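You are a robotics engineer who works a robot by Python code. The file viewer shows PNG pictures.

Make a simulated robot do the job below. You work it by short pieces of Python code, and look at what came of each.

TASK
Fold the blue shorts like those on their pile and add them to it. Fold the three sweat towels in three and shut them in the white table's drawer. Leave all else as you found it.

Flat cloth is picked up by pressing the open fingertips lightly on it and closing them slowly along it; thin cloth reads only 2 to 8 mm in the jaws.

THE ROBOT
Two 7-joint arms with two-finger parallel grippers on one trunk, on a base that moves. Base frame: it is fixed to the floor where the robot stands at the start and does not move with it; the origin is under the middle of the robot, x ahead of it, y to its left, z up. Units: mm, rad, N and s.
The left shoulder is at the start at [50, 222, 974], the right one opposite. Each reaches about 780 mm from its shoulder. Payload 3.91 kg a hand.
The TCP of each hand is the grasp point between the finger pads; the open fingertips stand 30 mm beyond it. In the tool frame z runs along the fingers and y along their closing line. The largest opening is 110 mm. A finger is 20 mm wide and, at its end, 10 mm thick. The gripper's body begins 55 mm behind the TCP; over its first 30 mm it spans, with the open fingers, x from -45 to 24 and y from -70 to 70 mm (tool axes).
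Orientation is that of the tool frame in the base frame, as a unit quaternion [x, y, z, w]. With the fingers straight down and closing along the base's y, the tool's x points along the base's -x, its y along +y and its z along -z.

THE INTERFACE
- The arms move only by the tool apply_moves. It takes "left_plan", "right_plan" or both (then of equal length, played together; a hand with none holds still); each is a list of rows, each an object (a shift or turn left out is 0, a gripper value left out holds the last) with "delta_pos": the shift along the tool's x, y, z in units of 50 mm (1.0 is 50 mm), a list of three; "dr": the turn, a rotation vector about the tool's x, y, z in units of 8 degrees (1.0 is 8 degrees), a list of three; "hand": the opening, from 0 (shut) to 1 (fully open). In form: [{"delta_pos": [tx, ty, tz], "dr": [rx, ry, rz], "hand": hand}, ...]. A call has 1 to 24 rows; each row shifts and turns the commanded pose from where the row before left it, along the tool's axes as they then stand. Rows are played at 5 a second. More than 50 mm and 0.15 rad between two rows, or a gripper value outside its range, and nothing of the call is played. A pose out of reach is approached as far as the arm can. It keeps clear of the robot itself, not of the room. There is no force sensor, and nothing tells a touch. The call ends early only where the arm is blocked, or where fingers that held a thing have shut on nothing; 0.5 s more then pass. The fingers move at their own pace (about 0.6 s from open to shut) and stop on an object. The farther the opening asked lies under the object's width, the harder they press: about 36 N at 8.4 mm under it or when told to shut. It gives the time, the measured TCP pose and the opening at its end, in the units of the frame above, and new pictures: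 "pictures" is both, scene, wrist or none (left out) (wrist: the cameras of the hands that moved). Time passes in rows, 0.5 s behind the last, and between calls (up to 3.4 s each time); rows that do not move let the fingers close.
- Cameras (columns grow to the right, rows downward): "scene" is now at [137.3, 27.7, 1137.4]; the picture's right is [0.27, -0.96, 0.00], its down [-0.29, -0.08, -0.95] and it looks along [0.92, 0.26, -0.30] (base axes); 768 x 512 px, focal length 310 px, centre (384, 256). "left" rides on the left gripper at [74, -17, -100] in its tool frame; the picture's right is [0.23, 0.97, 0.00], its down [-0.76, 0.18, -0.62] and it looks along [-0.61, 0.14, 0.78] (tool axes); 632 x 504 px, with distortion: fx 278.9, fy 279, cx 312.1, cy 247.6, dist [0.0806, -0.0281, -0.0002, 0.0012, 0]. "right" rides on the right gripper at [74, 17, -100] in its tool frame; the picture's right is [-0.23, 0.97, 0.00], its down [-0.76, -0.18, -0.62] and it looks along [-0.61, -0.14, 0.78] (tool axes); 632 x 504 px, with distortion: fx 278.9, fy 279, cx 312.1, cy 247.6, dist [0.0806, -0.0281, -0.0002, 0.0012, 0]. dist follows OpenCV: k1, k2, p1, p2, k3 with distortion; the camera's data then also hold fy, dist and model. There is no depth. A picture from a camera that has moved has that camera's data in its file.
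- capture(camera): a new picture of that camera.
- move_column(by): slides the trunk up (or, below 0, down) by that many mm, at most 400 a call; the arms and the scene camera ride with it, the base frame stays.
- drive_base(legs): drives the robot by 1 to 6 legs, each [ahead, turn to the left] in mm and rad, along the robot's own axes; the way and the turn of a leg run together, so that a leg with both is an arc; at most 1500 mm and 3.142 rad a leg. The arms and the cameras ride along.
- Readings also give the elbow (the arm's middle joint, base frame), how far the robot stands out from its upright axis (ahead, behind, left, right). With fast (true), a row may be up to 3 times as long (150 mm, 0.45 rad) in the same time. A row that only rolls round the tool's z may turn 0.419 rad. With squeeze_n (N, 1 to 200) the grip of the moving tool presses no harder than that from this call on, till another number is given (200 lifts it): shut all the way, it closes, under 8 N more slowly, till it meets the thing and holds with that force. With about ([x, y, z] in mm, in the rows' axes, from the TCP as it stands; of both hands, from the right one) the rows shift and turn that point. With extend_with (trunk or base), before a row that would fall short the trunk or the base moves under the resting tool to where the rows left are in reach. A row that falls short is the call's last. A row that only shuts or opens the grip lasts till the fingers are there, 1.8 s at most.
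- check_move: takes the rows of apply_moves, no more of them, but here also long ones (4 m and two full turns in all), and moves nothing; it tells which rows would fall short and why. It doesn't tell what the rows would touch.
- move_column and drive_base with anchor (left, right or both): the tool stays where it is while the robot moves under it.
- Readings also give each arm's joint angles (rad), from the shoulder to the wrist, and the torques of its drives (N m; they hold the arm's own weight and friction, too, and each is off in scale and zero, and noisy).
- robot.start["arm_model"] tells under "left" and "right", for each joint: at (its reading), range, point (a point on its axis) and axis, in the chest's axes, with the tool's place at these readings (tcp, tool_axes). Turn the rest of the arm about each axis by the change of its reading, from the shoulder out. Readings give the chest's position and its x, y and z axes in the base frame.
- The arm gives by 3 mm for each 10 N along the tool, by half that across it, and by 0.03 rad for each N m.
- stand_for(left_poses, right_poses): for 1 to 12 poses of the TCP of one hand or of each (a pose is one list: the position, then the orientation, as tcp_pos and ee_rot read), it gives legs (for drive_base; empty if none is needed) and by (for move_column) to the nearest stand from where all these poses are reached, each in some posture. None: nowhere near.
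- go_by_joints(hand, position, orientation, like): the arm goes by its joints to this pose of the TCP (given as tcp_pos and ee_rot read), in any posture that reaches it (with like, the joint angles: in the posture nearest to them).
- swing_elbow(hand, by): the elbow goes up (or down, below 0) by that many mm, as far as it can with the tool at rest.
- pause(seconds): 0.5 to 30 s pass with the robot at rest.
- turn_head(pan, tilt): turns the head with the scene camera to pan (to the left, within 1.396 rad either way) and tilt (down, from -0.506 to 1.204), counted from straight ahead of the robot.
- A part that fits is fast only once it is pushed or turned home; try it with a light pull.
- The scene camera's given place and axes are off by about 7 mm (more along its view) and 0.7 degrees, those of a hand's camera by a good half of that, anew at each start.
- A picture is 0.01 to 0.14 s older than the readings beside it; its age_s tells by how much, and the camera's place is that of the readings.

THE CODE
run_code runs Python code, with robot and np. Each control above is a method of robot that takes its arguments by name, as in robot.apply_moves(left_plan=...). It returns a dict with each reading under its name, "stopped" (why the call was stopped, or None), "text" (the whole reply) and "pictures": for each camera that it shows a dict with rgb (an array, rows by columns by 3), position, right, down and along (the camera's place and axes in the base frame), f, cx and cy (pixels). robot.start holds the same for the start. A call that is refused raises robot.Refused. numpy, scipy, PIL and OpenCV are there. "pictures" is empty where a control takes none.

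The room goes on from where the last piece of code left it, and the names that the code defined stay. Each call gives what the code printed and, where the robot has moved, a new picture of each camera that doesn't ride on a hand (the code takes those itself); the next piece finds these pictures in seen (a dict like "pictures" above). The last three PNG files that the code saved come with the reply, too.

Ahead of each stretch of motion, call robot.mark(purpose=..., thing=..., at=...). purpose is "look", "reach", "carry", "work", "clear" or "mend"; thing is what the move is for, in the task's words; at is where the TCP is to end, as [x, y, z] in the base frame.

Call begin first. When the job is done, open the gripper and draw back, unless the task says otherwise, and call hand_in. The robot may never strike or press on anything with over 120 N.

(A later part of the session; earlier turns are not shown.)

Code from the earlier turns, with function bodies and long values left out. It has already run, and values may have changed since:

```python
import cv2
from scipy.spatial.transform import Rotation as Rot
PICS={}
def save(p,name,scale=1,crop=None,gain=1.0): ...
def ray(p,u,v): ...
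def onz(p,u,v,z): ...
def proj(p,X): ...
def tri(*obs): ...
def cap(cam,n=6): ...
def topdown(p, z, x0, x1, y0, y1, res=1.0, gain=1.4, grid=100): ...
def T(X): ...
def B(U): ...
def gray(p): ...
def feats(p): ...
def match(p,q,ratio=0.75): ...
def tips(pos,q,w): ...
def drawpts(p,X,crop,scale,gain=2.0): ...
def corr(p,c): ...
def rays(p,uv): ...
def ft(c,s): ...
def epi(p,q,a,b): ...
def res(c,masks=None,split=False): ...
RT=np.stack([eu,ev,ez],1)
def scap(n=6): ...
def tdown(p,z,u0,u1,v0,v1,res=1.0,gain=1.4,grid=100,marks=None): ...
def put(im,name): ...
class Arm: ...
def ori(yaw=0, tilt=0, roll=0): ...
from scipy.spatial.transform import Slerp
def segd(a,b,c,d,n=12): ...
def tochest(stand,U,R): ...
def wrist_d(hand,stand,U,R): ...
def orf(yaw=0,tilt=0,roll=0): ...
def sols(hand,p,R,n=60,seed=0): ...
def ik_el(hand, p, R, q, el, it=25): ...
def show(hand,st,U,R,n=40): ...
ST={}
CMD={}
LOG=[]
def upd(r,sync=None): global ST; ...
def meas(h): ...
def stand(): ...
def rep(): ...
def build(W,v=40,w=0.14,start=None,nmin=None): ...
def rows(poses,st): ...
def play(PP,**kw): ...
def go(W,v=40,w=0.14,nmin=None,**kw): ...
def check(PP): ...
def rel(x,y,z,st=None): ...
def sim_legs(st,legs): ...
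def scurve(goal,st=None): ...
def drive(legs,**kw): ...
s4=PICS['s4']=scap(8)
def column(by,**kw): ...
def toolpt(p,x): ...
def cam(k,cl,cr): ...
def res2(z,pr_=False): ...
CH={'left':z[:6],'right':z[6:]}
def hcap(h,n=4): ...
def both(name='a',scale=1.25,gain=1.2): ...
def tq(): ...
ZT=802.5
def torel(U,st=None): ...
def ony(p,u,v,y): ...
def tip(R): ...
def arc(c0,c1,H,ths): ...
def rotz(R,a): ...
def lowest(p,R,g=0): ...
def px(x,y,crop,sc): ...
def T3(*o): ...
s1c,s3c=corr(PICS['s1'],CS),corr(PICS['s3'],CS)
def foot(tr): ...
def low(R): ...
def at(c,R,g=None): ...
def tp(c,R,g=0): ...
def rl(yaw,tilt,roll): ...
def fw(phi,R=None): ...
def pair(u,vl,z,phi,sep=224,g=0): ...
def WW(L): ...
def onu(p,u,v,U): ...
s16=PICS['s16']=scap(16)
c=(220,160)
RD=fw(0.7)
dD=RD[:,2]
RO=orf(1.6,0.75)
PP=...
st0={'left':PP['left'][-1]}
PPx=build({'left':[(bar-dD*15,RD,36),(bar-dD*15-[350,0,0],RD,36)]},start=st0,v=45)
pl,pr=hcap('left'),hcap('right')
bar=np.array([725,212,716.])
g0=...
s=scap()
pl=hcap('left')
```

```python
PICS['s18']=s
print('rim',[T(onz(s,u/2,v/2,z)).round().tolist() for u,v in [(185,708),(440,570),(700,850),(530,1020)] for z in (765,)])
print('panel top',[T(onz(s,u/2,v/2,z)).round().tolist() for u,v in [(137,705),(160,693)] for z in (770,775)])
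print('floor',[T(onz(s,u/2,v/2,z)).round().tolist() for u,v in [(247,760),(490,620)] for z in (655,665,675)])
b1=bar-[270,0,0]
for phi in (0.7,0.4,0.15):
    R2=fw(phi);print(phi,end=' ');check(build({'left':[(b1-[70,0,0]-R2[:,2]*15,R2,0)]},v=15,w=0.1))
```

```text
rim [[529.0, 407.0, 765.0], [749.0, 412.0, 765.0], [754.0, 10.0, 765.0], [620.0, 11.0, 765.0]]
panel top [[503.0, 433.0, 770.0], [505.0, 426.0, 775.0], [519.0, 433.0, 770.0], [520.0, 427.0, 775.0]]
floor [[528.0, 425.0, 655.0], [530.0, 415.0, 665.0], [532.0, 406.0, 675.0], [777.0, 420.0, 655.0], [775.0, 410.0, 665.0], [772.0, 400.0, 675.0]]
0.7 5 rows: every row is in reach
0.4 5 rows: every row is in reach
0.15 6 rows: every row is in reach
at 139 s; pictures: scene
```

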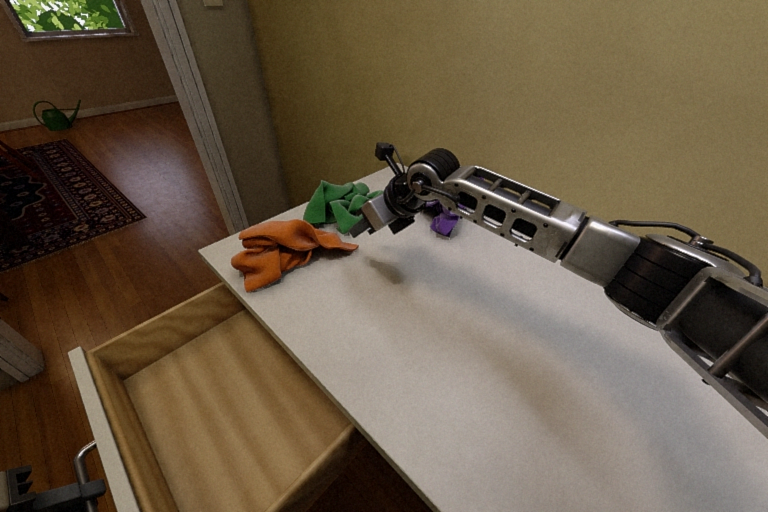

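```python
robot.mark(purpose='work',thing="the white table's drawer",at=B(g0-[340,0,0]).tolist())
go({'left':[(g0-[280,0,0],None,0)]},v=8);rep()
if (meas('left')[0]-CMD['left'][0])[0]<7.5:
    for d in (310,340):
        ok=go({'left':[(g0-[d,0,0],None,0)]},v=10);rep()
        if not ok or (meas('left')[0]-CMD['left'][0])[0]>7.5: break
```

```text
t 140.1 stopped None stand [ 554.19 -248.45    0.96 1119.2 ]
  left [440.2 212.7 728.1] err [4.8 0.7 0.6] rot err 0.012 grip 11.7 q [-0.67  1.38 -0.09  1.82  2.15 -0.47 -3.  ] el [ 149.   70. 1061.]
  right [995.7 215.5 899.4] err [ 0.7  0.5 -0.6] rot err 0.007 grip 44.4 q [ 1.15  0.49 -1.13  1.31 -2.04  0.93  0.09] el [1010. -201. 1016.]
t 141.1 stopped None stand [ 554.19 -248.45    0.96 1118.2 ]
  left [410.9 212.7 728.3] err [5.5 0.7 0.8] rot err 0.010 grip 11.7 q [-0.85  1.22  0.2   1.78  2.02 -0.64 -3.  ] el [ 135.   32. 1039.]
  right [995.4 215.5 899.4] err [ 0.4  0.5 -0.6] rot err 0.008 grip 44.4 q [ 1.15  0.49 -1.13  1.31 -2.04  0.94  0.09] el [1010. -201. 1015.]
t 142.1 stopped None stand [ 554.19 -248.45    0.96 1118.7 ]
  left [381.1 212.7 728.3] err [5.8 0.7 0.8] rot err 0.011 grip 11.7 q [-0.8   0.98  0.37  1.74  1.83 -0.92 -3.  ] el [136. -18. 994.]
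  right [995.6 215.3 899.7] err [ 0.6  0.3 -0.3] rot err 0.008 grip 44.4 q [ 1.15  0.49 -1.13  1.31 -2.04  0.94  0.09] el [1010. -201. 1015.]
at 142 s; pictures: scene
```

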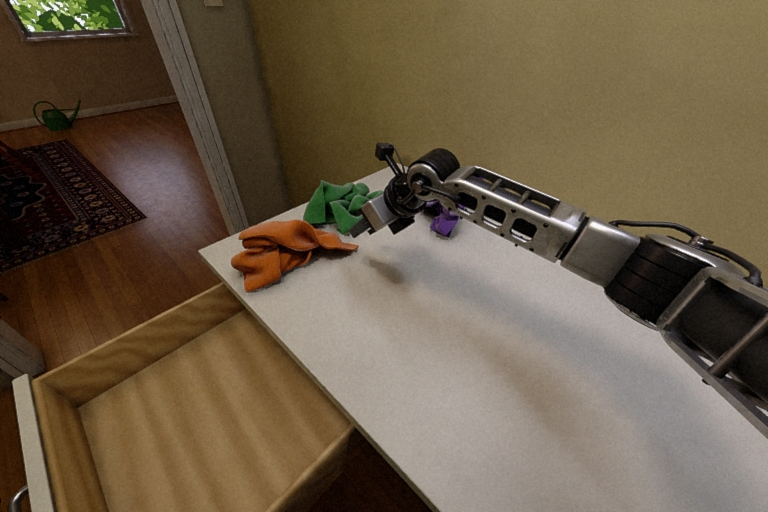

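```python
pL=meas('left')[0]
robot.mark(purpose='clear',thing="the white table's drawer",at=B(pL-dD*70+[0,0,110]).tolist())
PP=build({'left':[(pL,None,34),(pL-dD*45,None,34),(pL-dD*60+[20,0,120],fw(0.35),45)]},v=[10,20,35],nmin=[1.5,1,1])
if 'every row' in check(PP)['text']:
    play(PP);rep()
pr=hcap('right');put(tdown(pr,810,850,1100,180,430,0.3,grid=50,gain=1.1),'a')
```

```text
8 rows: every row is in reach
t 144.2 stopped None stand [ 554.19 -248.45    0.96 1118.7 ]
  left [362.4 213.1 894.3] err [-0.1  0.4  0.1] rot err 0.007 grip 44.7 q [-0.81  0.99  0.95  2.15  1.53 -1.59 -2.4 ] el [ 131.  -14. 1008.]
  right [994.9 214.9 900.1] err [-0.1 -0.1  0.1] rot err 0.005 grip 44.4 q [ 1.15  0.49 -1.13  1.31 -2.04  0.94  0.09] el [1010. -201. 1015.]
at 144 s; pictures: scene, a.png
```

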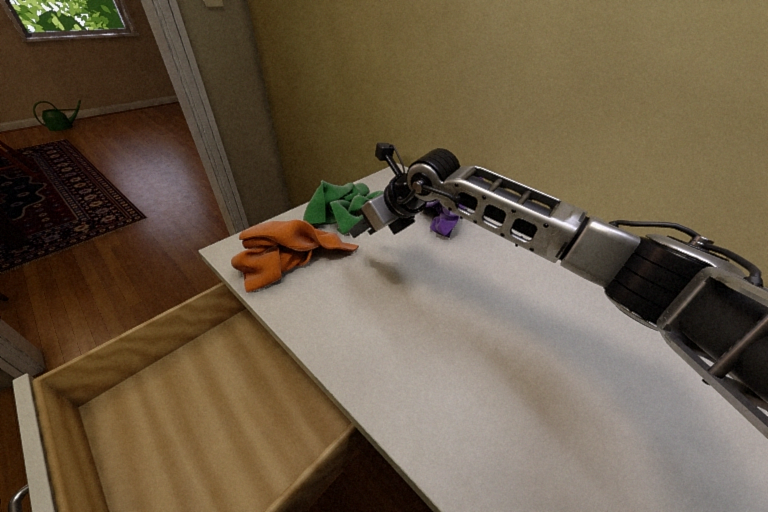

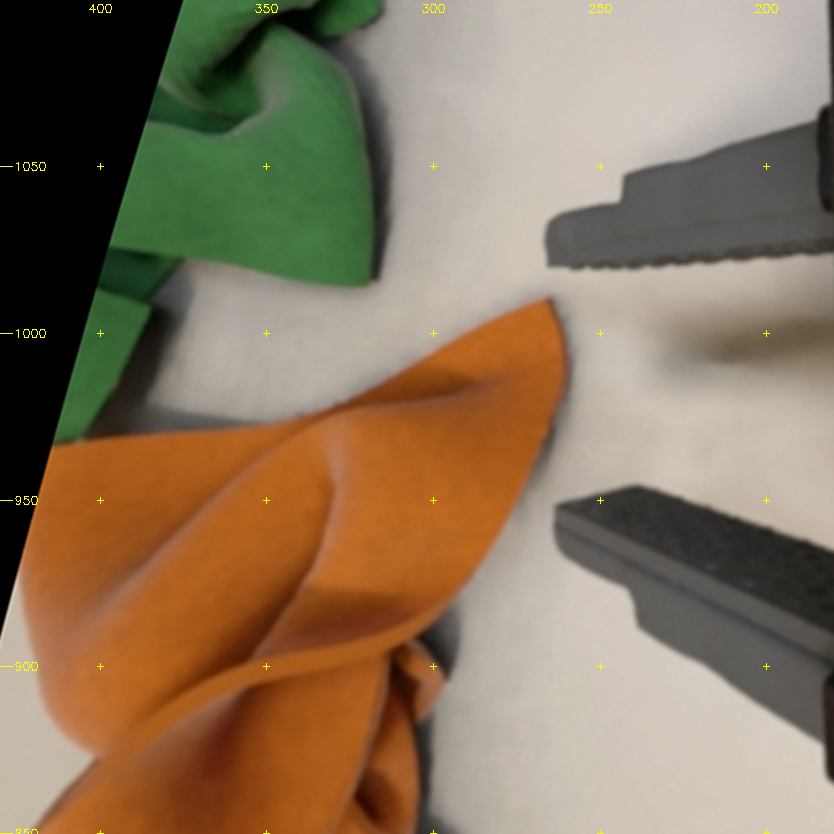

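```python
def pinch(h,c,R,g=42,inner=0,press=1.5,zs=None,above=25,pre=True):
    """c: contact centre (u,v). inner: +1/-1 = the finger on the tool's +y/-y side stays still"""
    z=(ZT if zs is None else zs)-press;y=R[:,1]*inner
    c0=np.array([c[0],c[1],z])
    W=[at(c0+[0,0,above],R,g),at(c0,R,g),at(c0+y*(g-14)/2*0.85+[0,0,0.3],R,14),at(c0+y*(g-4)/2*0.85+[0,0,0.8],R,0),at(c0+y*(g-4)/2*0.85+[0,0,1.5],R,0)]
    return W
PV=[30,9,10,10,10];PN=[1,1,5,1,2]
RO=orf(1.65,0.72);print(RO[:,1])
robot.mark(purpose='reach',thing='the orange sweat towel',at=B([990,265,830]).tolist())
go({'right':pinch('right',(993,277),RO,42,inner=-1)},v=PV,nmin=PN);rep()
pr=hcap('right');save(pr,'a',1.5,gain=1.1)
```

```text
[1.   0.08 0.  ]
t 147.4 stopped None stand [ 554.19 -248.45    0.96 1118.8 ]
  left [362.3 213.2 893.7] err [-0.1  0.5 -0.5] rot err 0.003 grip 44.7 q [-0.81  0.99  0.95  2.15  1.53 -1.59 -2.4 ] el [ 131.  -14. 1007.]
  right [978.8 263.7 832.3] err [0.9 0.2 0.7] rot err 0.004 grip 6.3 q [ 1.13  0.25 -1.17  0.91 -1.99  0.8  -0.14] el [ 964. -148. 1000.]
at 147 s; pictures: scene, a.png
```

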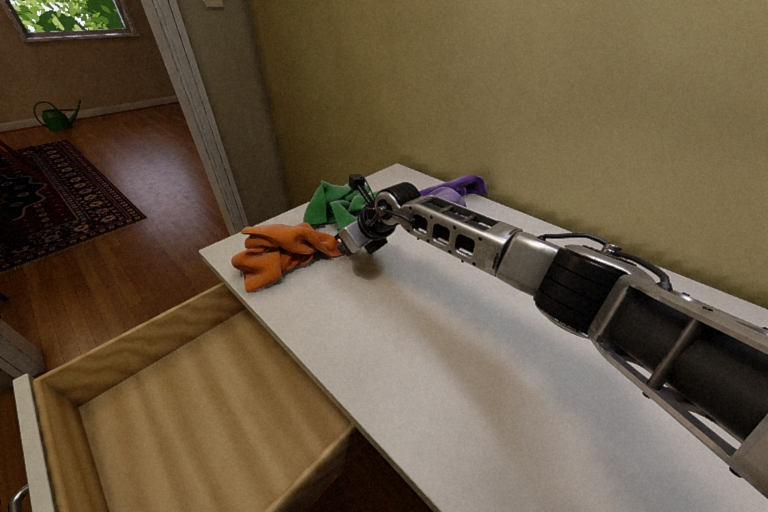

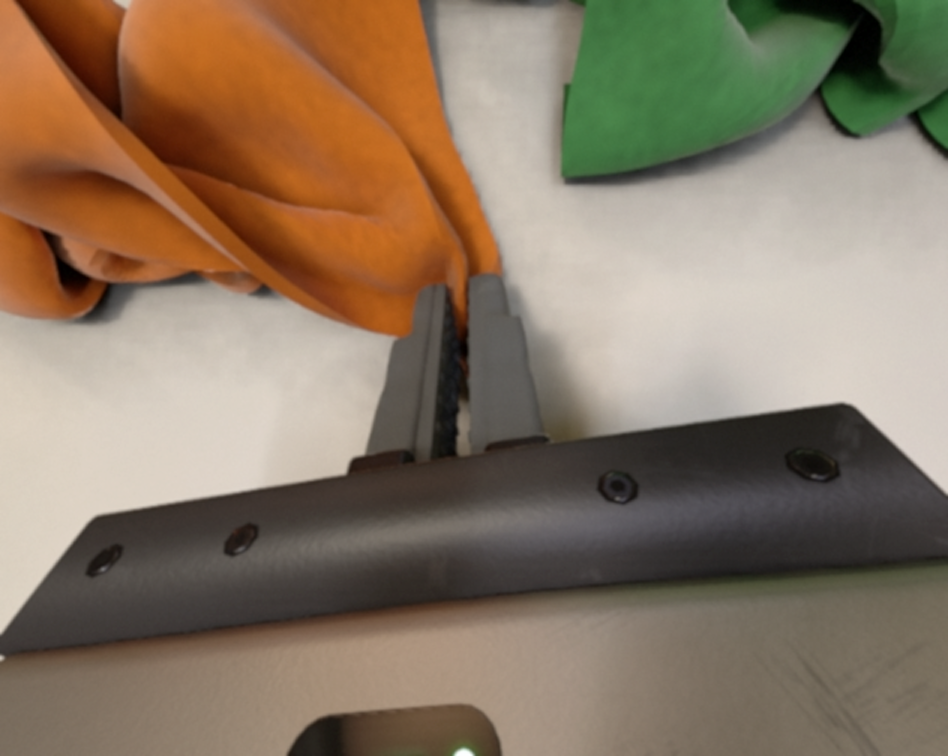

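```python
PP=build({'right':[tp((955,280,900),orf(1.6,0.85)),tp((915,270,1120),orf(1.45,1.15)),tp((900,215,1320),orf(1.25,1.4))]},v=38)
if 'every row' in check(PP)['text']:
    robot.mark(purpose='work',thing='the orange sweat towel',at=B([900,215,1320]).tolist())
    play(PP);rep()
```

```text
14 rows: every row is in reach
t 150.8 stopped None stand [ 554.19 -248.45    0.96 1117.9 ]
  left [362.5 213.1 893.8] err [ 0.   0.4 -0.4] rot err 0.003 grip 44.7 q [-0.81  0.99  0.95  2.15  1.53 -1.59 -2.4 ] el [ 131.  -14. 1007.]
  right [ 892.2  189.  1325.1] err [0.9 0.2 0.3] rot err 0.004 grip 5.1 q [ 1.71  0.3  -0.9   1.65 -2.52  1.39  0.81] el [ 988. -145. 1170.]
at 151 s; pictures: scene
```

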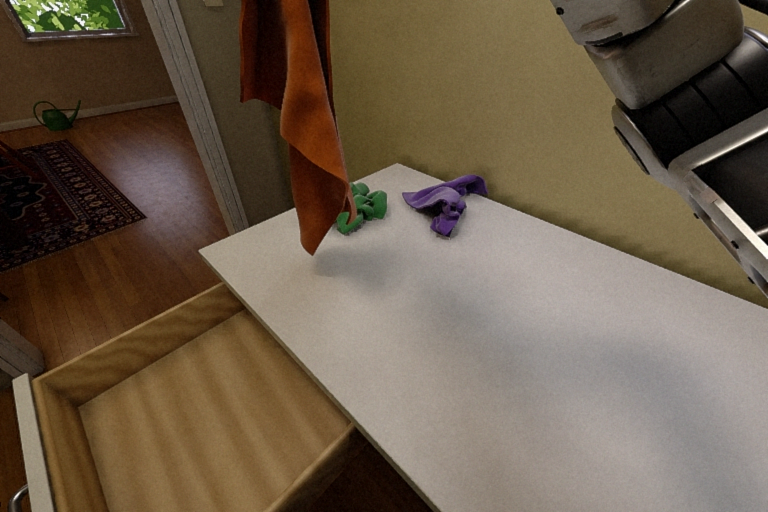

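```python
robot.mark(purpose='carry',thing='the orange sweat towel',at=B([1110,-270,1400]).tolist())
column(80)
drive([[0,-stand()[2]]])
upd(robot.turn_head(pan=0,tilt=0.45))
s=PICS['s19']=scap(6);save(s,'a',3,crop=(250,30,550,450),gain=1.5)
```

```text
t 152.6 stopped None stand [ 554.19 -248.45    0.96 1198.  ]
  left [362.8 212.8 973.4] err [0. 0. 0.] rot err 0.000 grip 44.7 q [-0.81  0.99  0.95  2.15  1.53 -1.59 -2.4 ] el [ 131.  -14. 1087.]
  right [ 892.   189.7 1404.2] err [0. 0. 0.] rot err 0.000 grip 5.1 q [ 1.72  0.31 -0.91  1.65 -2.52  1.39  0.82] el [ 989. -146. 1252.]
t 155.7 stopped None stand [ 553.16 -249.16    0.01 1198.  ]
  left [818.3 174.6 973.5] err [0. 0. 0.] rot err 0.000 grip 44.7 q [-0.81  0.99  0.95  2.15  1.53 -1.59 -2.4 ] el [ 500.  231. 1087.]
  right [1106.3 -269.5 1404.4] err [0. 0. 0.] rot err 0.000 grip 4.8 q [ 1.72  0.3  -0.91  1.65 -2.52  1.39  0.83] el [ 890. -542. 1253.]
at 158 s; pictures: scene, a.png
```

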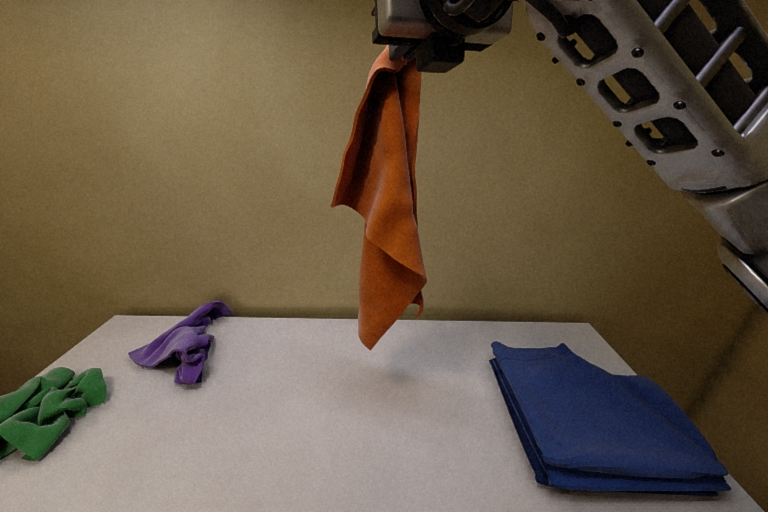

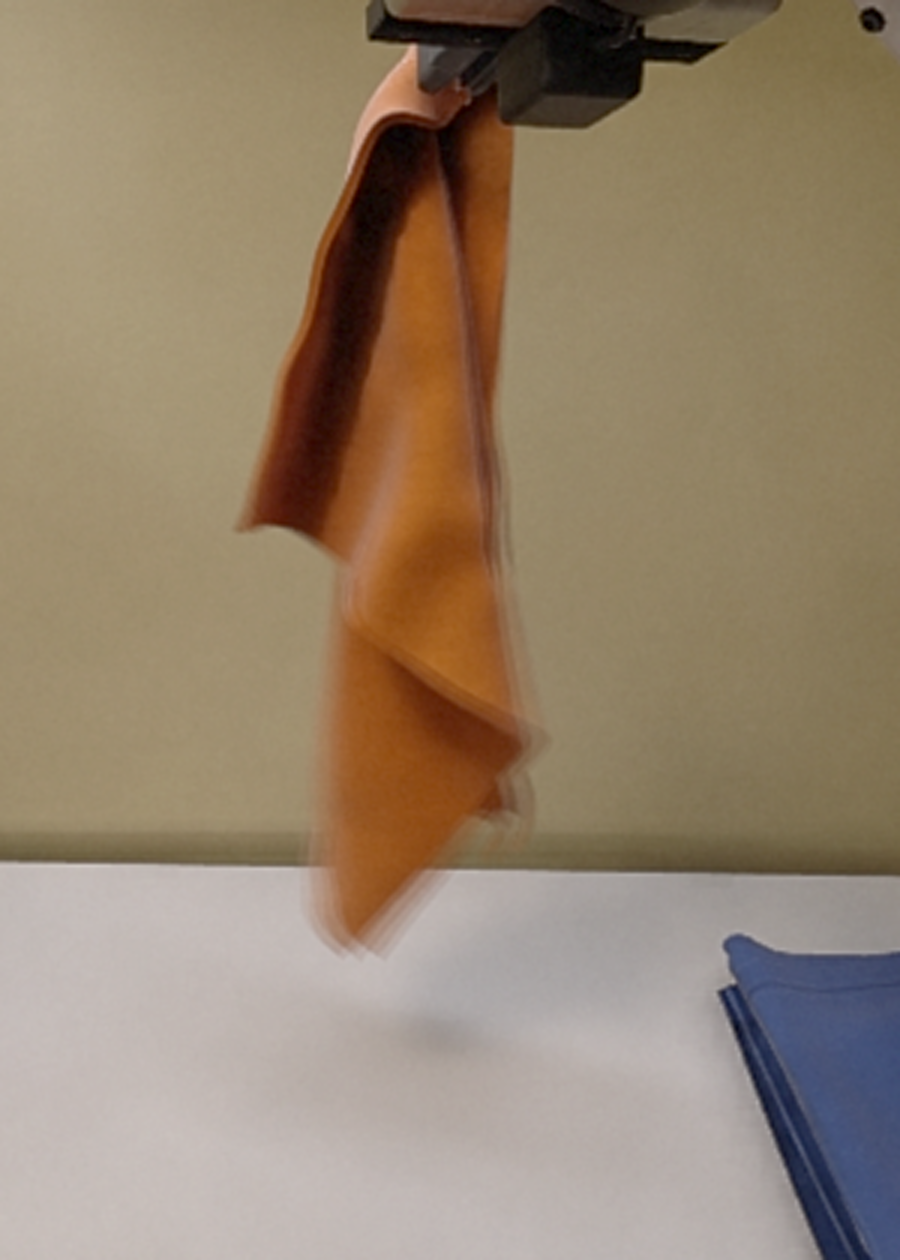

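```python
def quat(R): return Rot.from_matrix(RT@R).as_quat().tolist()
def byj(h,p,R,like=None):
    r=robot.go_by_joints(hand=h,position=B(p).tolist(),orientation=quat(R),**({'like':[float(x) for x in like]} if like is not None else {}));LOG.append(r['text']);upd(r,[h]);rep()
s=scap(1);print([onu(s,331,206,U).round() for U in (1070,1110,1150)])
Pp,Rp=np.array([1010,-40,1150.]),orf(-0.9,1.3)
show('left',stand(),Pp,Rp)
```

```text
[array([1070., -182., 1231.]), array([1110., -175., 1218.]), array([1150., -167., 1206.])]
   [ 0.58  0.04  0.46  2.12  1.1  -1.87  2.6 ] el [ 229.  242. -238.] wr [346. 350.   3.]
   [ 0.5   1.25 -0.34  2.12  1.84 -0.62  2.72] el [115. 502. -79.] wr [346. 350.   3.]
   [ 2.44  1.36 -2.52  2.12  2.76 -0.26  1.99] el [110. 511.  46.] wr [346. 350.   3.]
   [-0.45  1.93  0.28  2.12 -2.8  -0.26  1.34] el [115. 499.  90.] wr [346. 350.   3.]
   [ 2.32 -0.33  2.37  2.12 -1.13 -1.84  0.68] el [270. 138. 183.] wr [346. 350.   3.]
   [ 0.52  0.17  0.37  2.12 -1.94  1.74 -0.48] el [ 212.  279. -244.] wr [346. 350.   3.]
   [ 0.43  0.48  0.21  2.12 -1.77  1.42 -0.39] el [ 176.  363. -231.] wr [346. 350.   3.]
   [ 0.76  1.37 -0.67  2.12 -1.15  0.49 -0.51] el [111. 511. -41.] wr [346. 350.   3.]
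   [ 2.43  1.36 -2.51  2.12 -0.4   0.26 -1.13] el [110. 511.  45.] wr [345. 350.   3.]
   [-0.36  2.14  0.08  2.12  0.98  0.4  -2.35] el [125. 473. 143.] wr [346. 350.   3.]
at 162 s; pictures: none, as the robot has not moved
```

```python
Pp,Rp=np.array([1030,-75,1205.]),ori(-0.95,1.45)
p_,R_=tochest(stand(),Pp,Rp);q,e,P=ik_el('left',p_,R_,[0.6,0.9,-0.2,2.0,1.6,-1.0,-0.4],np.array([200,450,-200.]));print(q,e,P[3])
robot.mark(purpose='reach',thing='the orange sweat towel',at=B(Pp).tolist())
byj('left',Pp,Rp,q)
pl=hcap('left',2);s=scap(2);pr=hcap('right',2)
save(pl,'a',2,gain=1.2);save(s,'b',3,crop=(200,30,550,400),gain=1.5);save(pr,'c',1.2)
```

```text
[ 0.58  0.68 -0.06  2.05  1.52 -1.05 -0.31] 8.113657747149054e-05 [ 193.52  409.6  -182.42]
t 165.8 stopped None stand [ 553.16 -249.16    0.01 1198.8 ]
  left [1030.6  -74.9 1205.1] err [0. 0. 0.] rot err 0.000 grip 44.7 q [ 0.87  1.17 -0.63  2.05  1.91 -0.52 -0.42] el [ 707.  245. 1130.]
  right [1106.1 -269.2 1404.5] err [-0.1  0.3  0.1] rot err 0.000 grip 4.8 q [ 1.72  0.3  -0.91  1.65 -2.52  1.39  0.83] el [ 890. -543. 1253.]
at 166 s; pictures: scene, a.png, b.png, c.png
```

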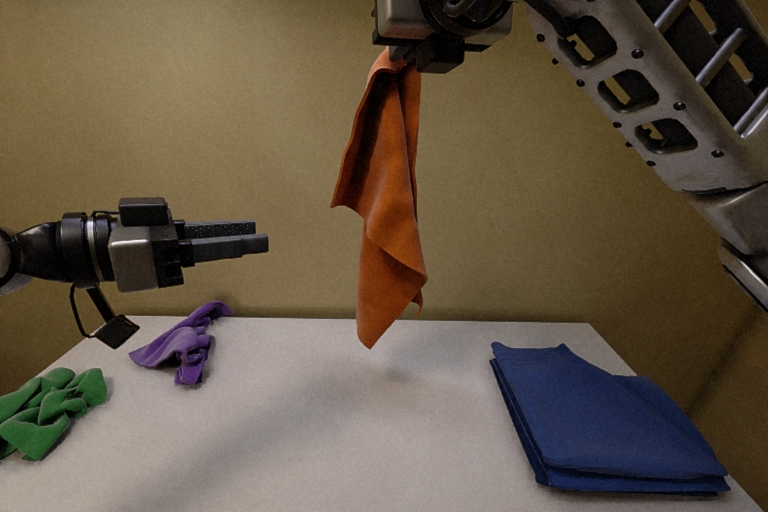

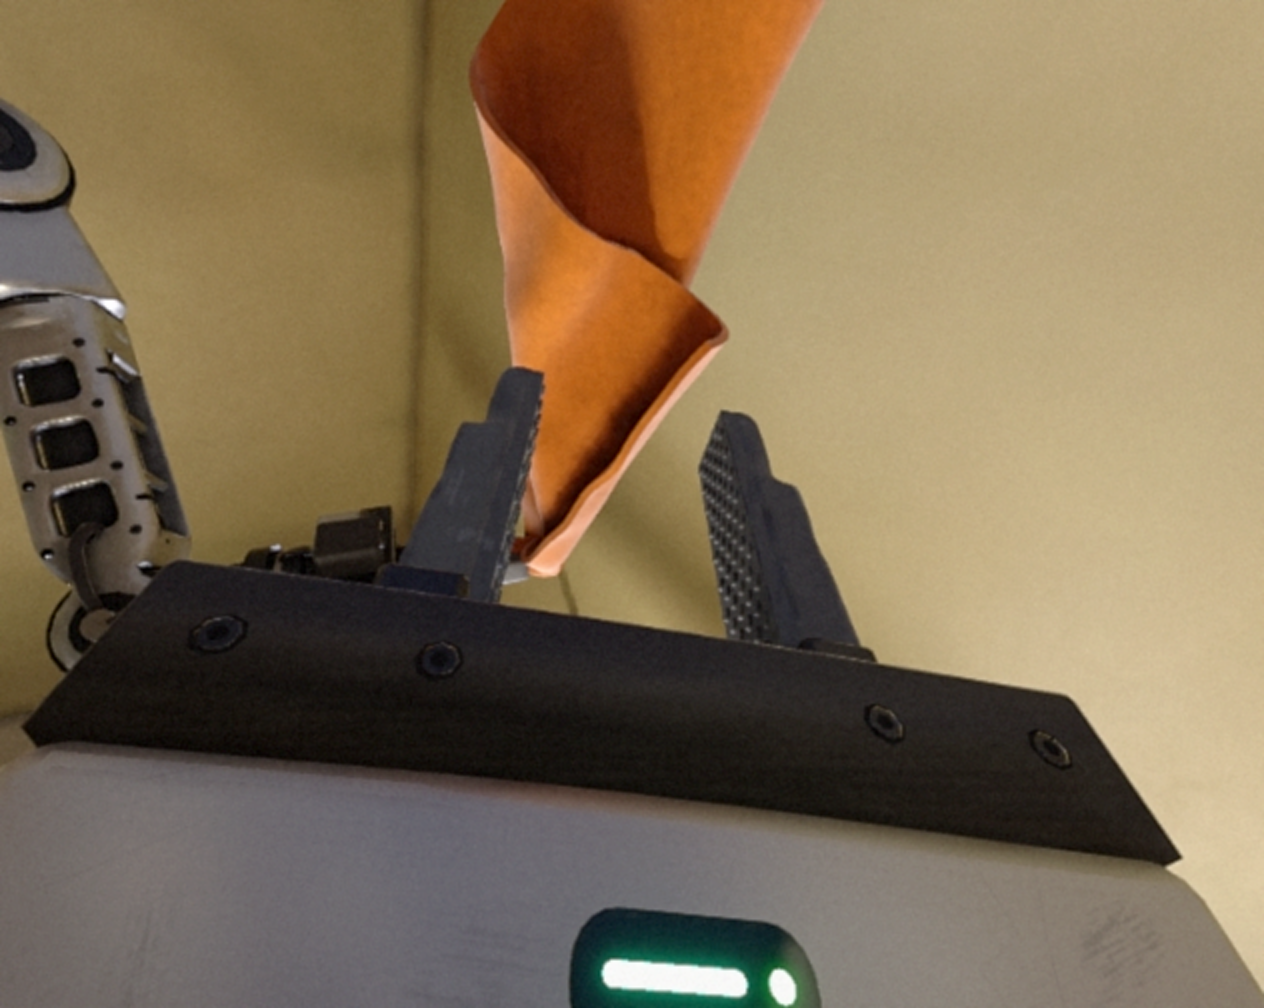

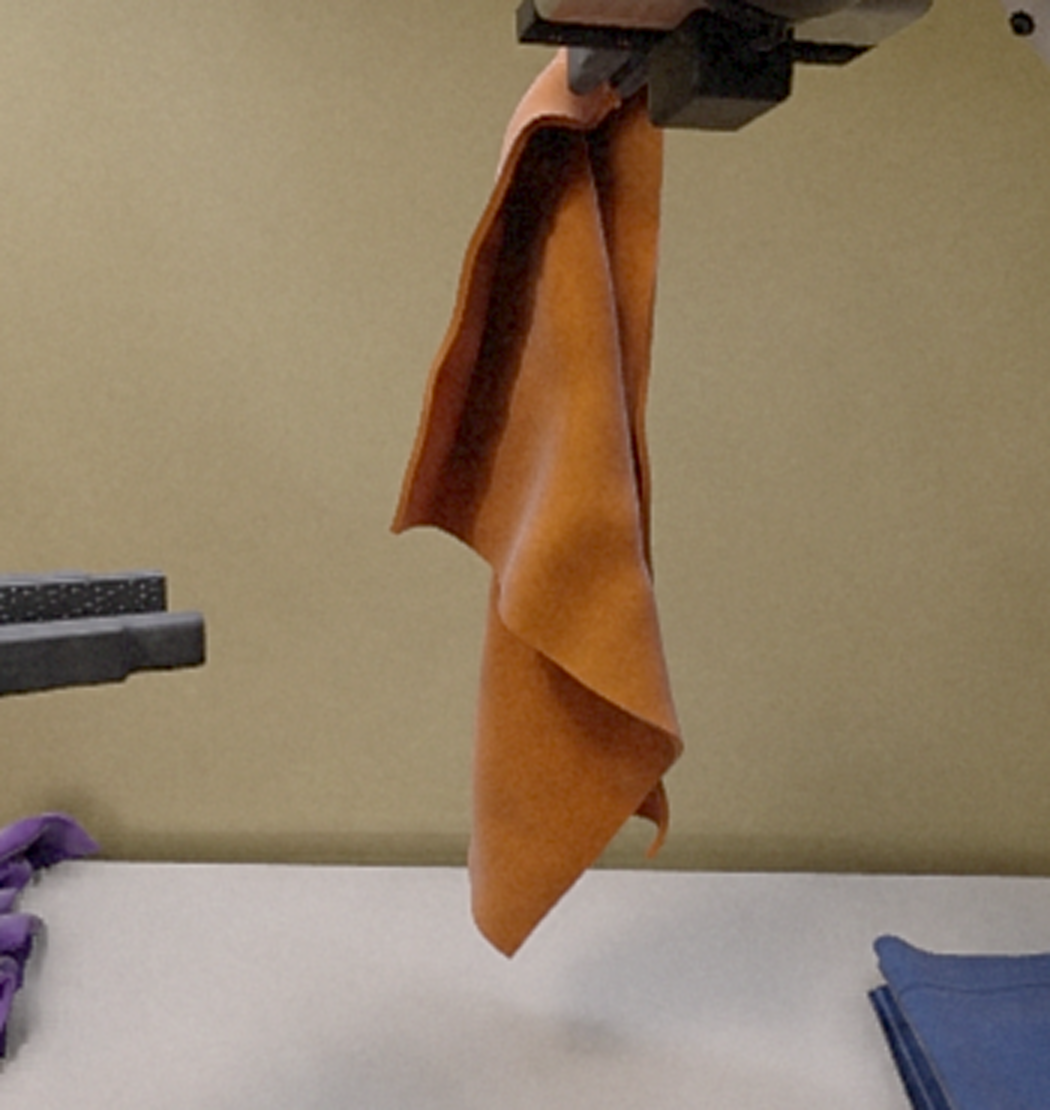

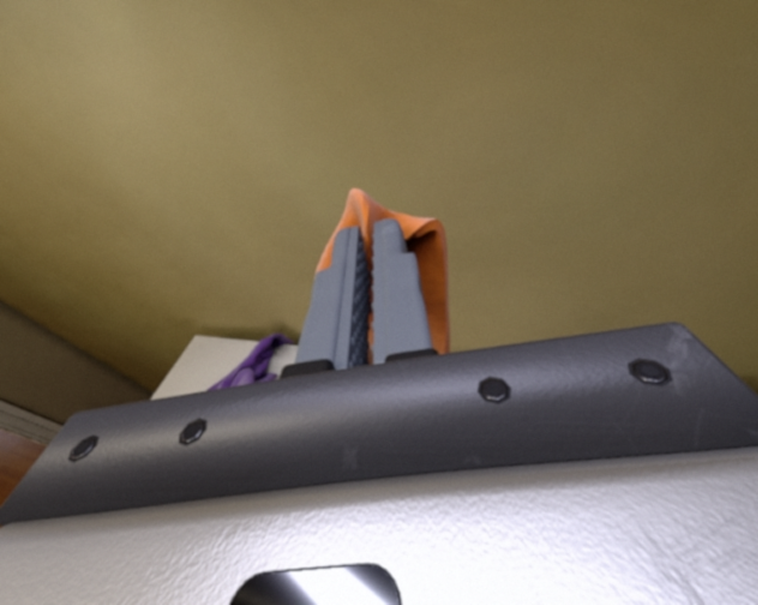

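```python
c=(200,30)
print('corner',T3((s,*px(392,531,c,3)),(pl,354,171)))
def epi_draw(p,pts,q,crop,scale,ts=range(300,700,10),gain=1.2):
    im=drawpts(q,[q['position']+q['along']*100],crop,scale,gain)
    for k,(u,v) in enumerate(pts):
        o,d=ray(p,u,v);X=np.array([o+d*t for t in ts]);uv=proj(q,X)
        for (a,b),t in zip(uv,ts):
            xy=(int((a-crop[0]+.5)*scale),int((b-crop[1]+.5)*scale))
            cv2.circle(im,xy,2 if t%50 else 4,[(255,255,0),(0,255,255),(0,255,0),(255,0,255),(255,255,255)][k%5],-1)
            if t%50==0: cv2.putText(im,str(t),(xy[0]+4,xy[1]-4),0,0.45,(0,0,255),1)
    return im
def along(p,u,v,t):
    o,d=ray(p,u,v);return T(o+d*t).round(1)
pts=[px(392,531,c,3),px(425,525,c,3),px(485,555,c,3),px(410,450,c,3)]
put(epi_draw(s,pts,pl,(220,60,440,300),4),'a')
for t in (450,480,500): print(t,[along(s,*p,t).tolist() for p in pts])
```

```text
corner (array([1149.9, -167. , 1205.1]), array([1.3, 1.3]))
450 [[1128.0, -170.4, 1212.9], [1131.2, -185.6, 1215.1], [1130.0, -213.8, 1201.2], [1138.7, -179.2, 1248.6]]
480 [[1156.3, -165.2, 1204.3], [1159.6, -181.4, 1206.7], [1158.4, -211.5, 1191.8], [1167.7, -174.6, 1242.4]]
500 [[1175.1, -161.7, 1198.6], [1178.6, -178.6, 1201.0], [1177.3, -209.9, 1185.5], [1187.0, -171.5, 1238.2]]
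at 166 s; pictures: a.png
```

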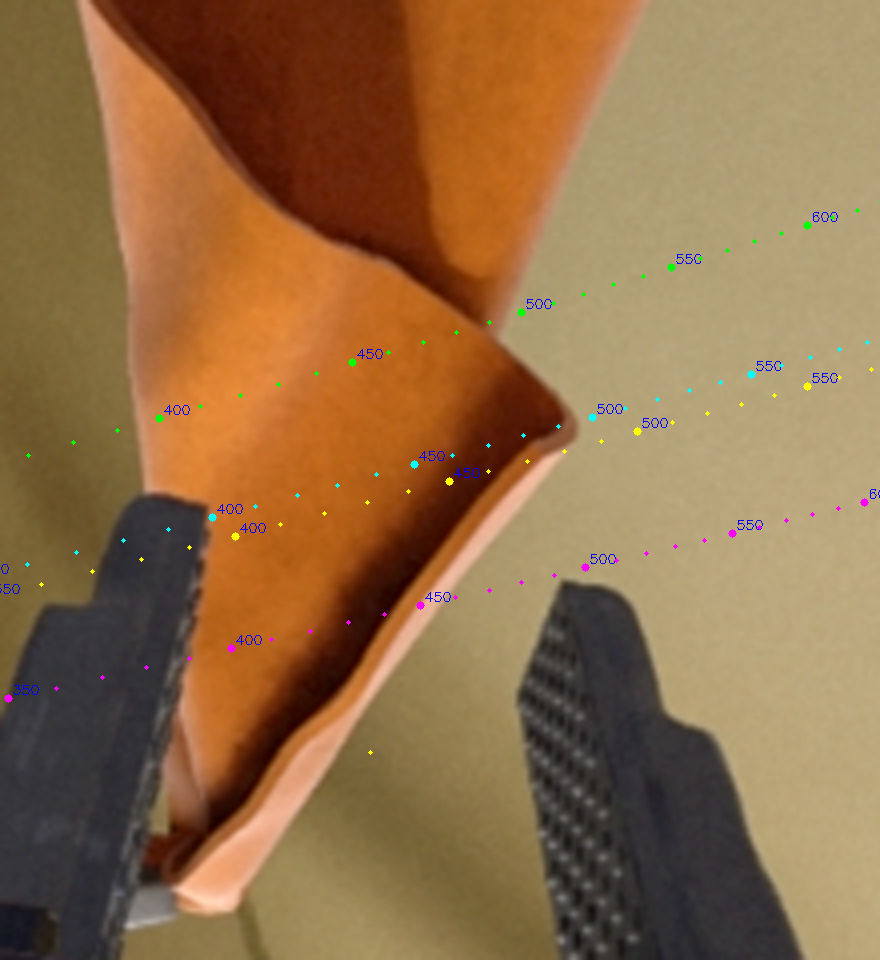

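```python
Rg=ori(-0.88,1.5);d=Rg[:,2];tipc=np.array([1163,-187,1217.])
robot.mark(purpose='reach',thing='the orange sweat towel',at=B(tipc-30*d).tolist())
go({'left':[(tipc-85*d,Rg,48),(tipc-30*d,Rg,48)]},v=[30,18]);rep()
pl=hcap('left',1);save(pl,'a',1.2,gain=1.2)
go({'left':[(tipc-29*d,Rg,14),(tipc-29*d+[0,0,0.5],Rg,0)]},nmin=[2,2]);rep()
pl=hcap('left',1);save(pl,'b',1.2,gain=1.2)
```

```text
t 167.7 stopped None stand [ 553.16 -249.16    0.01 1198.8 ]
  left [1143.6 -163.9 1219.3] err [-0.3  0.1  0.2] rot err 0.002 grip 47.7 q [ 1.15  0.69 -0.86  1.67  1.46 -0.52 -0.17] el [ 824.  155. 1114.]
  right [1106.1 -269.3 1404.4] err [-0.1  0.2  0. ] rot err 0.000 grip 4.8 q [ 1.72  0.3  -0.91  1.65 -2.52  1.39  0.83] el [ 890. -543. 1253.]
t 169.4 stopped None stand [ 553.16 -249.16    0.01 1198.8 ]
  left [1144.2 -164.8 1219.5] err [-0.4 -0.1 -0.1] rot err 0.002 grip 2.7 q [ 1.16  0.69 -0.86  1.67  1.45 -0.52 -0.17] el [ 824.  154. 1114.]
  right [1106.2 -269.4 1404.3] err [-0.1  0.1 -0.1] rot err 0.000 grip 4.8 q [ 1.72  0.31 -0.91  1.65 -2.52  1.39  0.83] el [ 890. -543. 1253.]
at 170 s; pictures: scene, a.png, b.png
```

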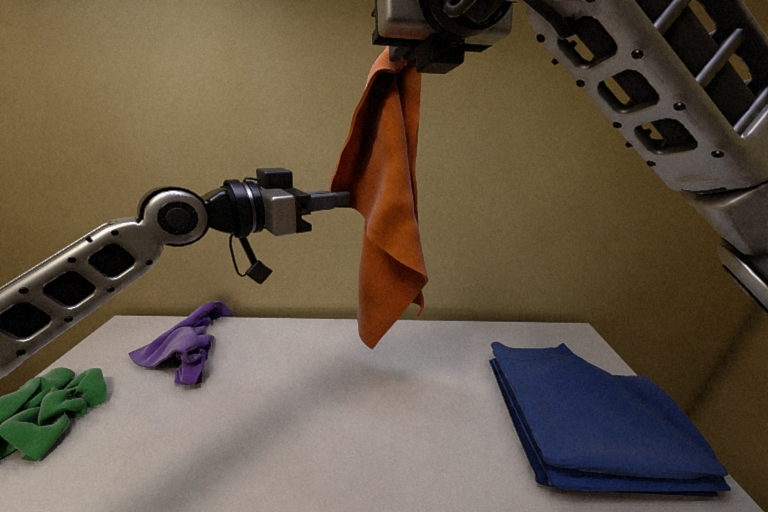

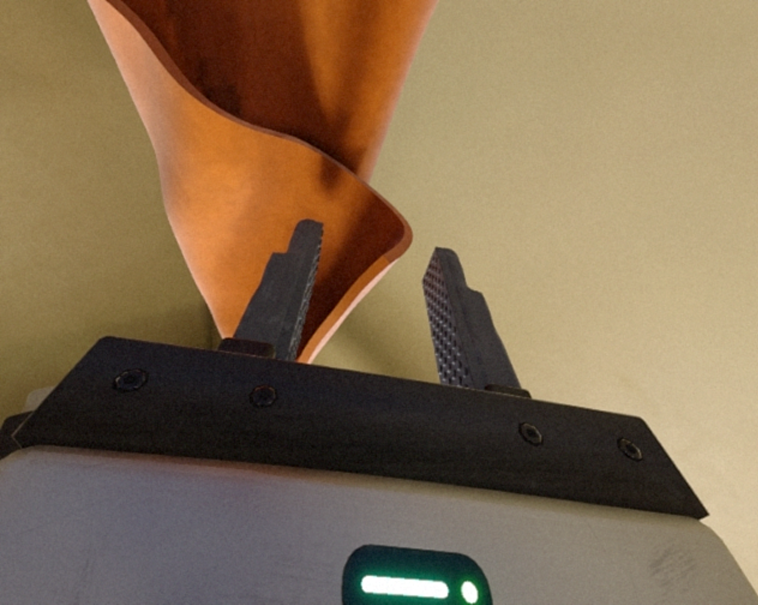

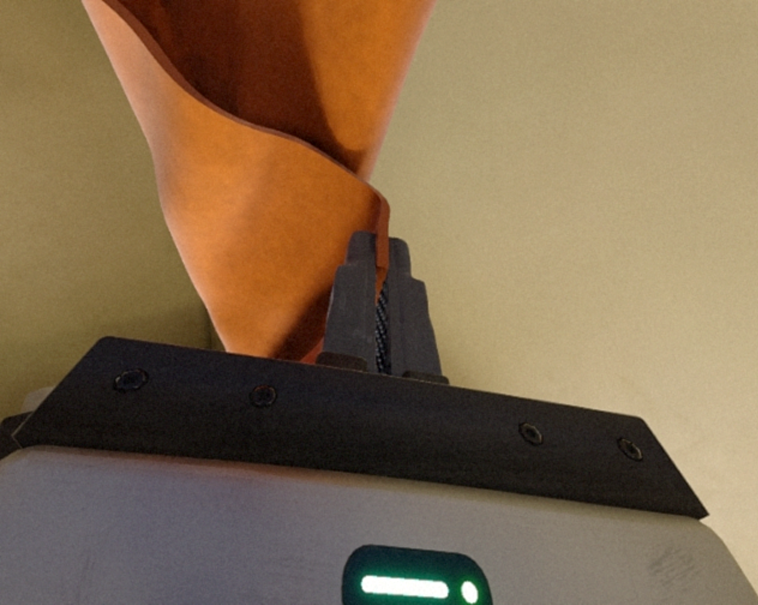

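```python
def pin(h): return CMD[h][0]+CMD[h][1]@[0,0,28.]
print(pin('left'),pin('right'),np.linalg.norm(pin('left')-pin('right')))
RLm=Slerp([0,1],Rot.from_matrix([CMD['left'][1],fw(0.8)]))(0.5).as_matrix()
W={'left':[tp((1150,-160,1262),RLm),tp((1140,-148,1310),fw(0.8))],'right':[tp((1138,-322,1372),orf(0.15,1.1)),tp((1140,-351,1310),orf(0,0.8))]}
PP=build(W,v=25,w=0.13)
print([round(np.linalg.norm(a[0]+a[1]@[0,0,28]-b[0]-b[1]@[0,0,28])) for a,b in zip(PP['left'],PP['right'])])
if 'every row' in check(PP)['text']:
    robot.mark(purpose='work',thing='the orange sweat towel',at=B(W['left'][-1][0]).tolist())
    play(PP);rep();s=scap(2);save(s,'b',3,crop=(200,30,550,400),gain=1.5);both('a')
```

```text
[1162.36 -186.23 1217.57] [1132.65 -261.42 1399.61] 199.18373049414691
[197, 196, 196, 196, 196, 196, 196, 195, 196, 197, 200, 203]
12 rows: every row is in reach
t 173.6 stopped None stand [ 553.16 -249.16    0.01 1197.8 ]
  left [1118.8 -148.7 1329.4] err [-1.1 -0.7 -0.1] rot err 0.009 grip 2.7 q [ 2.    0.38 -1.28  1.37  1.2  -1.63 -0.65] el [ 858.   69. 1319.]
  right [1119.6 -351.1 1329.2] err [-0.3 -0.1 -0.3] rot err 0.002 grip 4.8 q [ 1.81  0.33 -0.98  1.38 -2.18  1.81  0.83] el [ 882. -548. 1277.]
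at 176 s; pictures: scene, b.png, a.png
```

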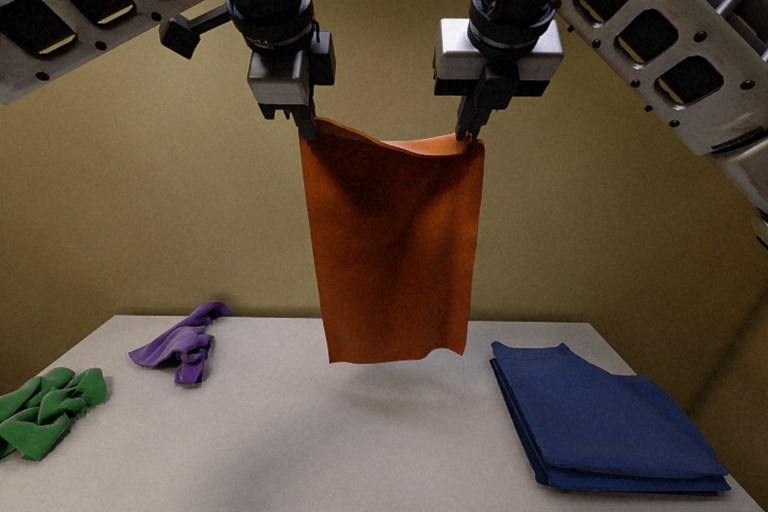

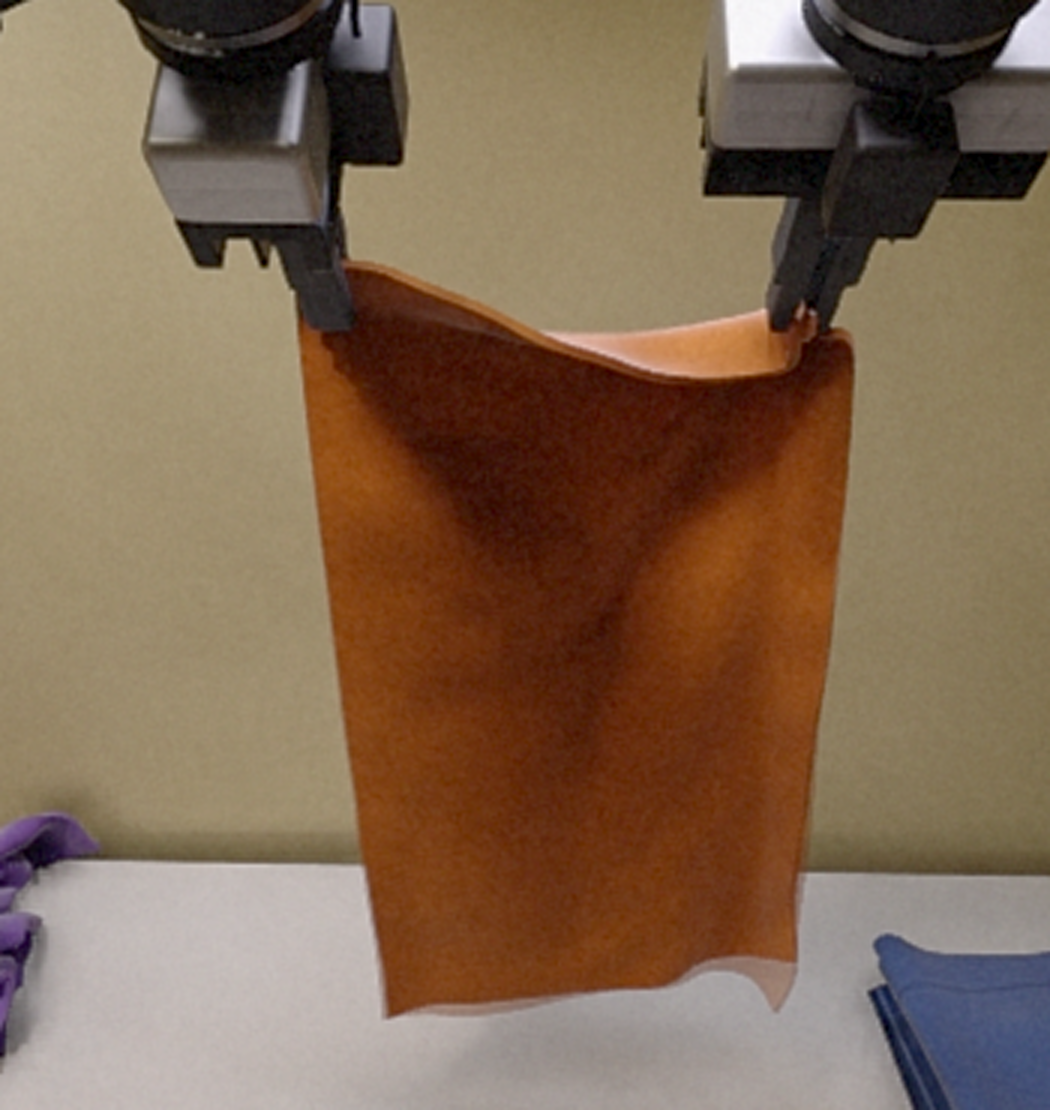

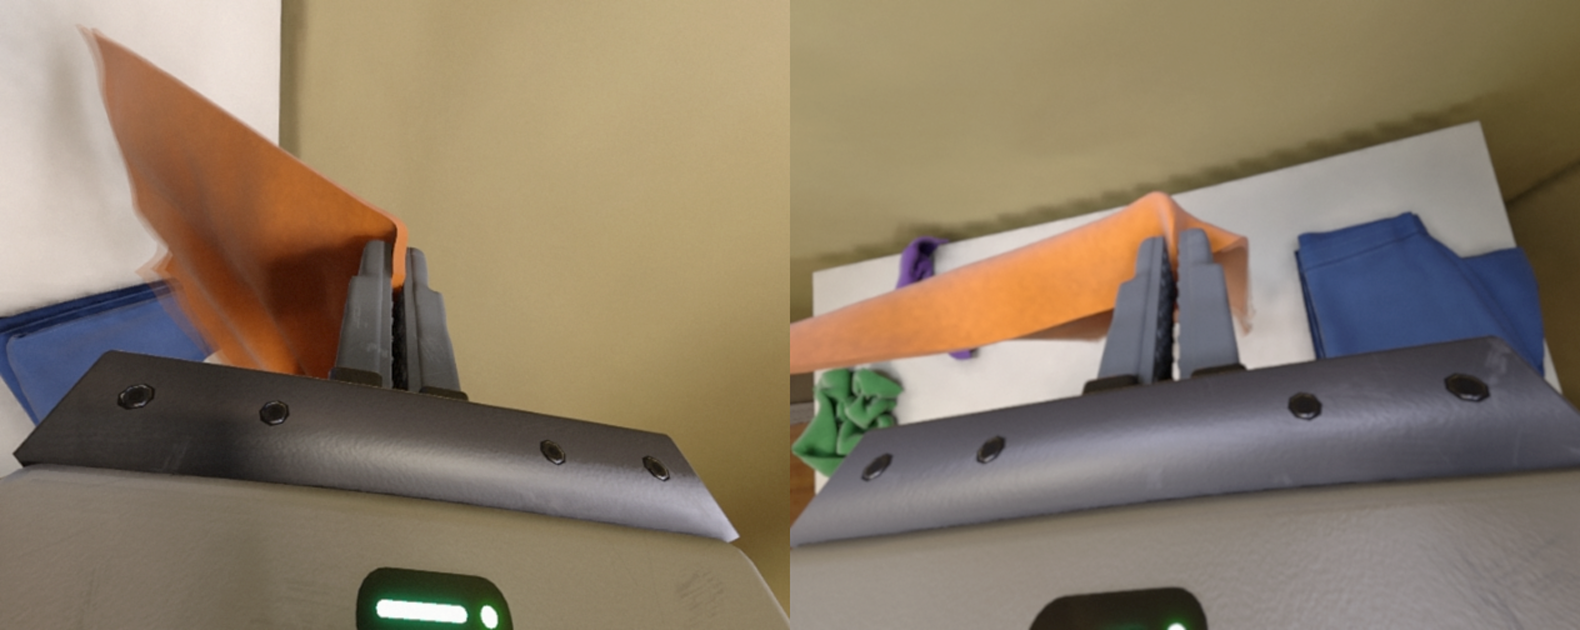

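```python
s=scap(1);pl=hcap('left',1);pr=hcap('right',1)
save(s,'a',3,crop=(250,100,550,400),gain=1.5);put(np.hstack([pl['rgb'],pr['rgb']]),'b')
def colmask(p,name):
    hsv=cv2.cvtColor(p['rgb'],cv2.COLOR_RGB2HSV).astype(int);H,S,V=hsv[...,0],hsv[...,1],hsv[...,2]
    m={'orange':(H<=14)&(S>150),'green':(H>45)&(H<85)&(S>60),'purple':(H>122)&(H<155)&(S>50)}[name]&(V>20)
    m=cv2.morphologyEx(m.astype(np.uint8),cv2.MORPH_OPEN,np.ones((2,2),np.uint8))
    n,lab,stt,_=cv2.connectedComponentsWithStats(m)
    return lab==1+np.argmax(stt[1:,4]) if n>1 else m>0
m=colmask(s,'orange');ys,xs=np.nonzero(m);i=np.argmax(ys-xs);j=np.argmax(ys+xs)
ml=colmask(pl,'orange');yl,xl=np.nonzero(ml);k=np.argmin(yl+xl*0.3)
print((xs[i],ys[i]),(xs[j],ys[j]),(xl[k],yl[k]));X,e=T3((s,xs[i],ys[i]),(pl,xl[k],yl[k]));print(X,e,onu(s,xs[j],ys[j],X[0]))
for v in (160,200,250,300,340):
    xx=np.nonzero(m[v])[0];print(v,onu(s,xx.min(),v,1160).round(),onu(s,xx.max(),v,1160).round())
```

```text
(np.int64(331), np.int64(362)) (np.int64(463), np.int64(355)) (np.int64(114), np.int64(50))
[1197.3 -154.   864.9] [17.4 17.4] [1197.3  -414.38  876.21]
160 [1160. -129. 1270.] [1160. -387. 1274.]
200 [1160. -130. 1212.] [1160. -391. 1216.]
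250 [1160. -134. 1129.] [1160. -395. 1134.]
300 [1160. -138. 1033.] [1160. -400. 1038.]
340 [1160. -144.  943.] [1160. -403.  948.]
at 178 s; pictures: a.png, b.png
```

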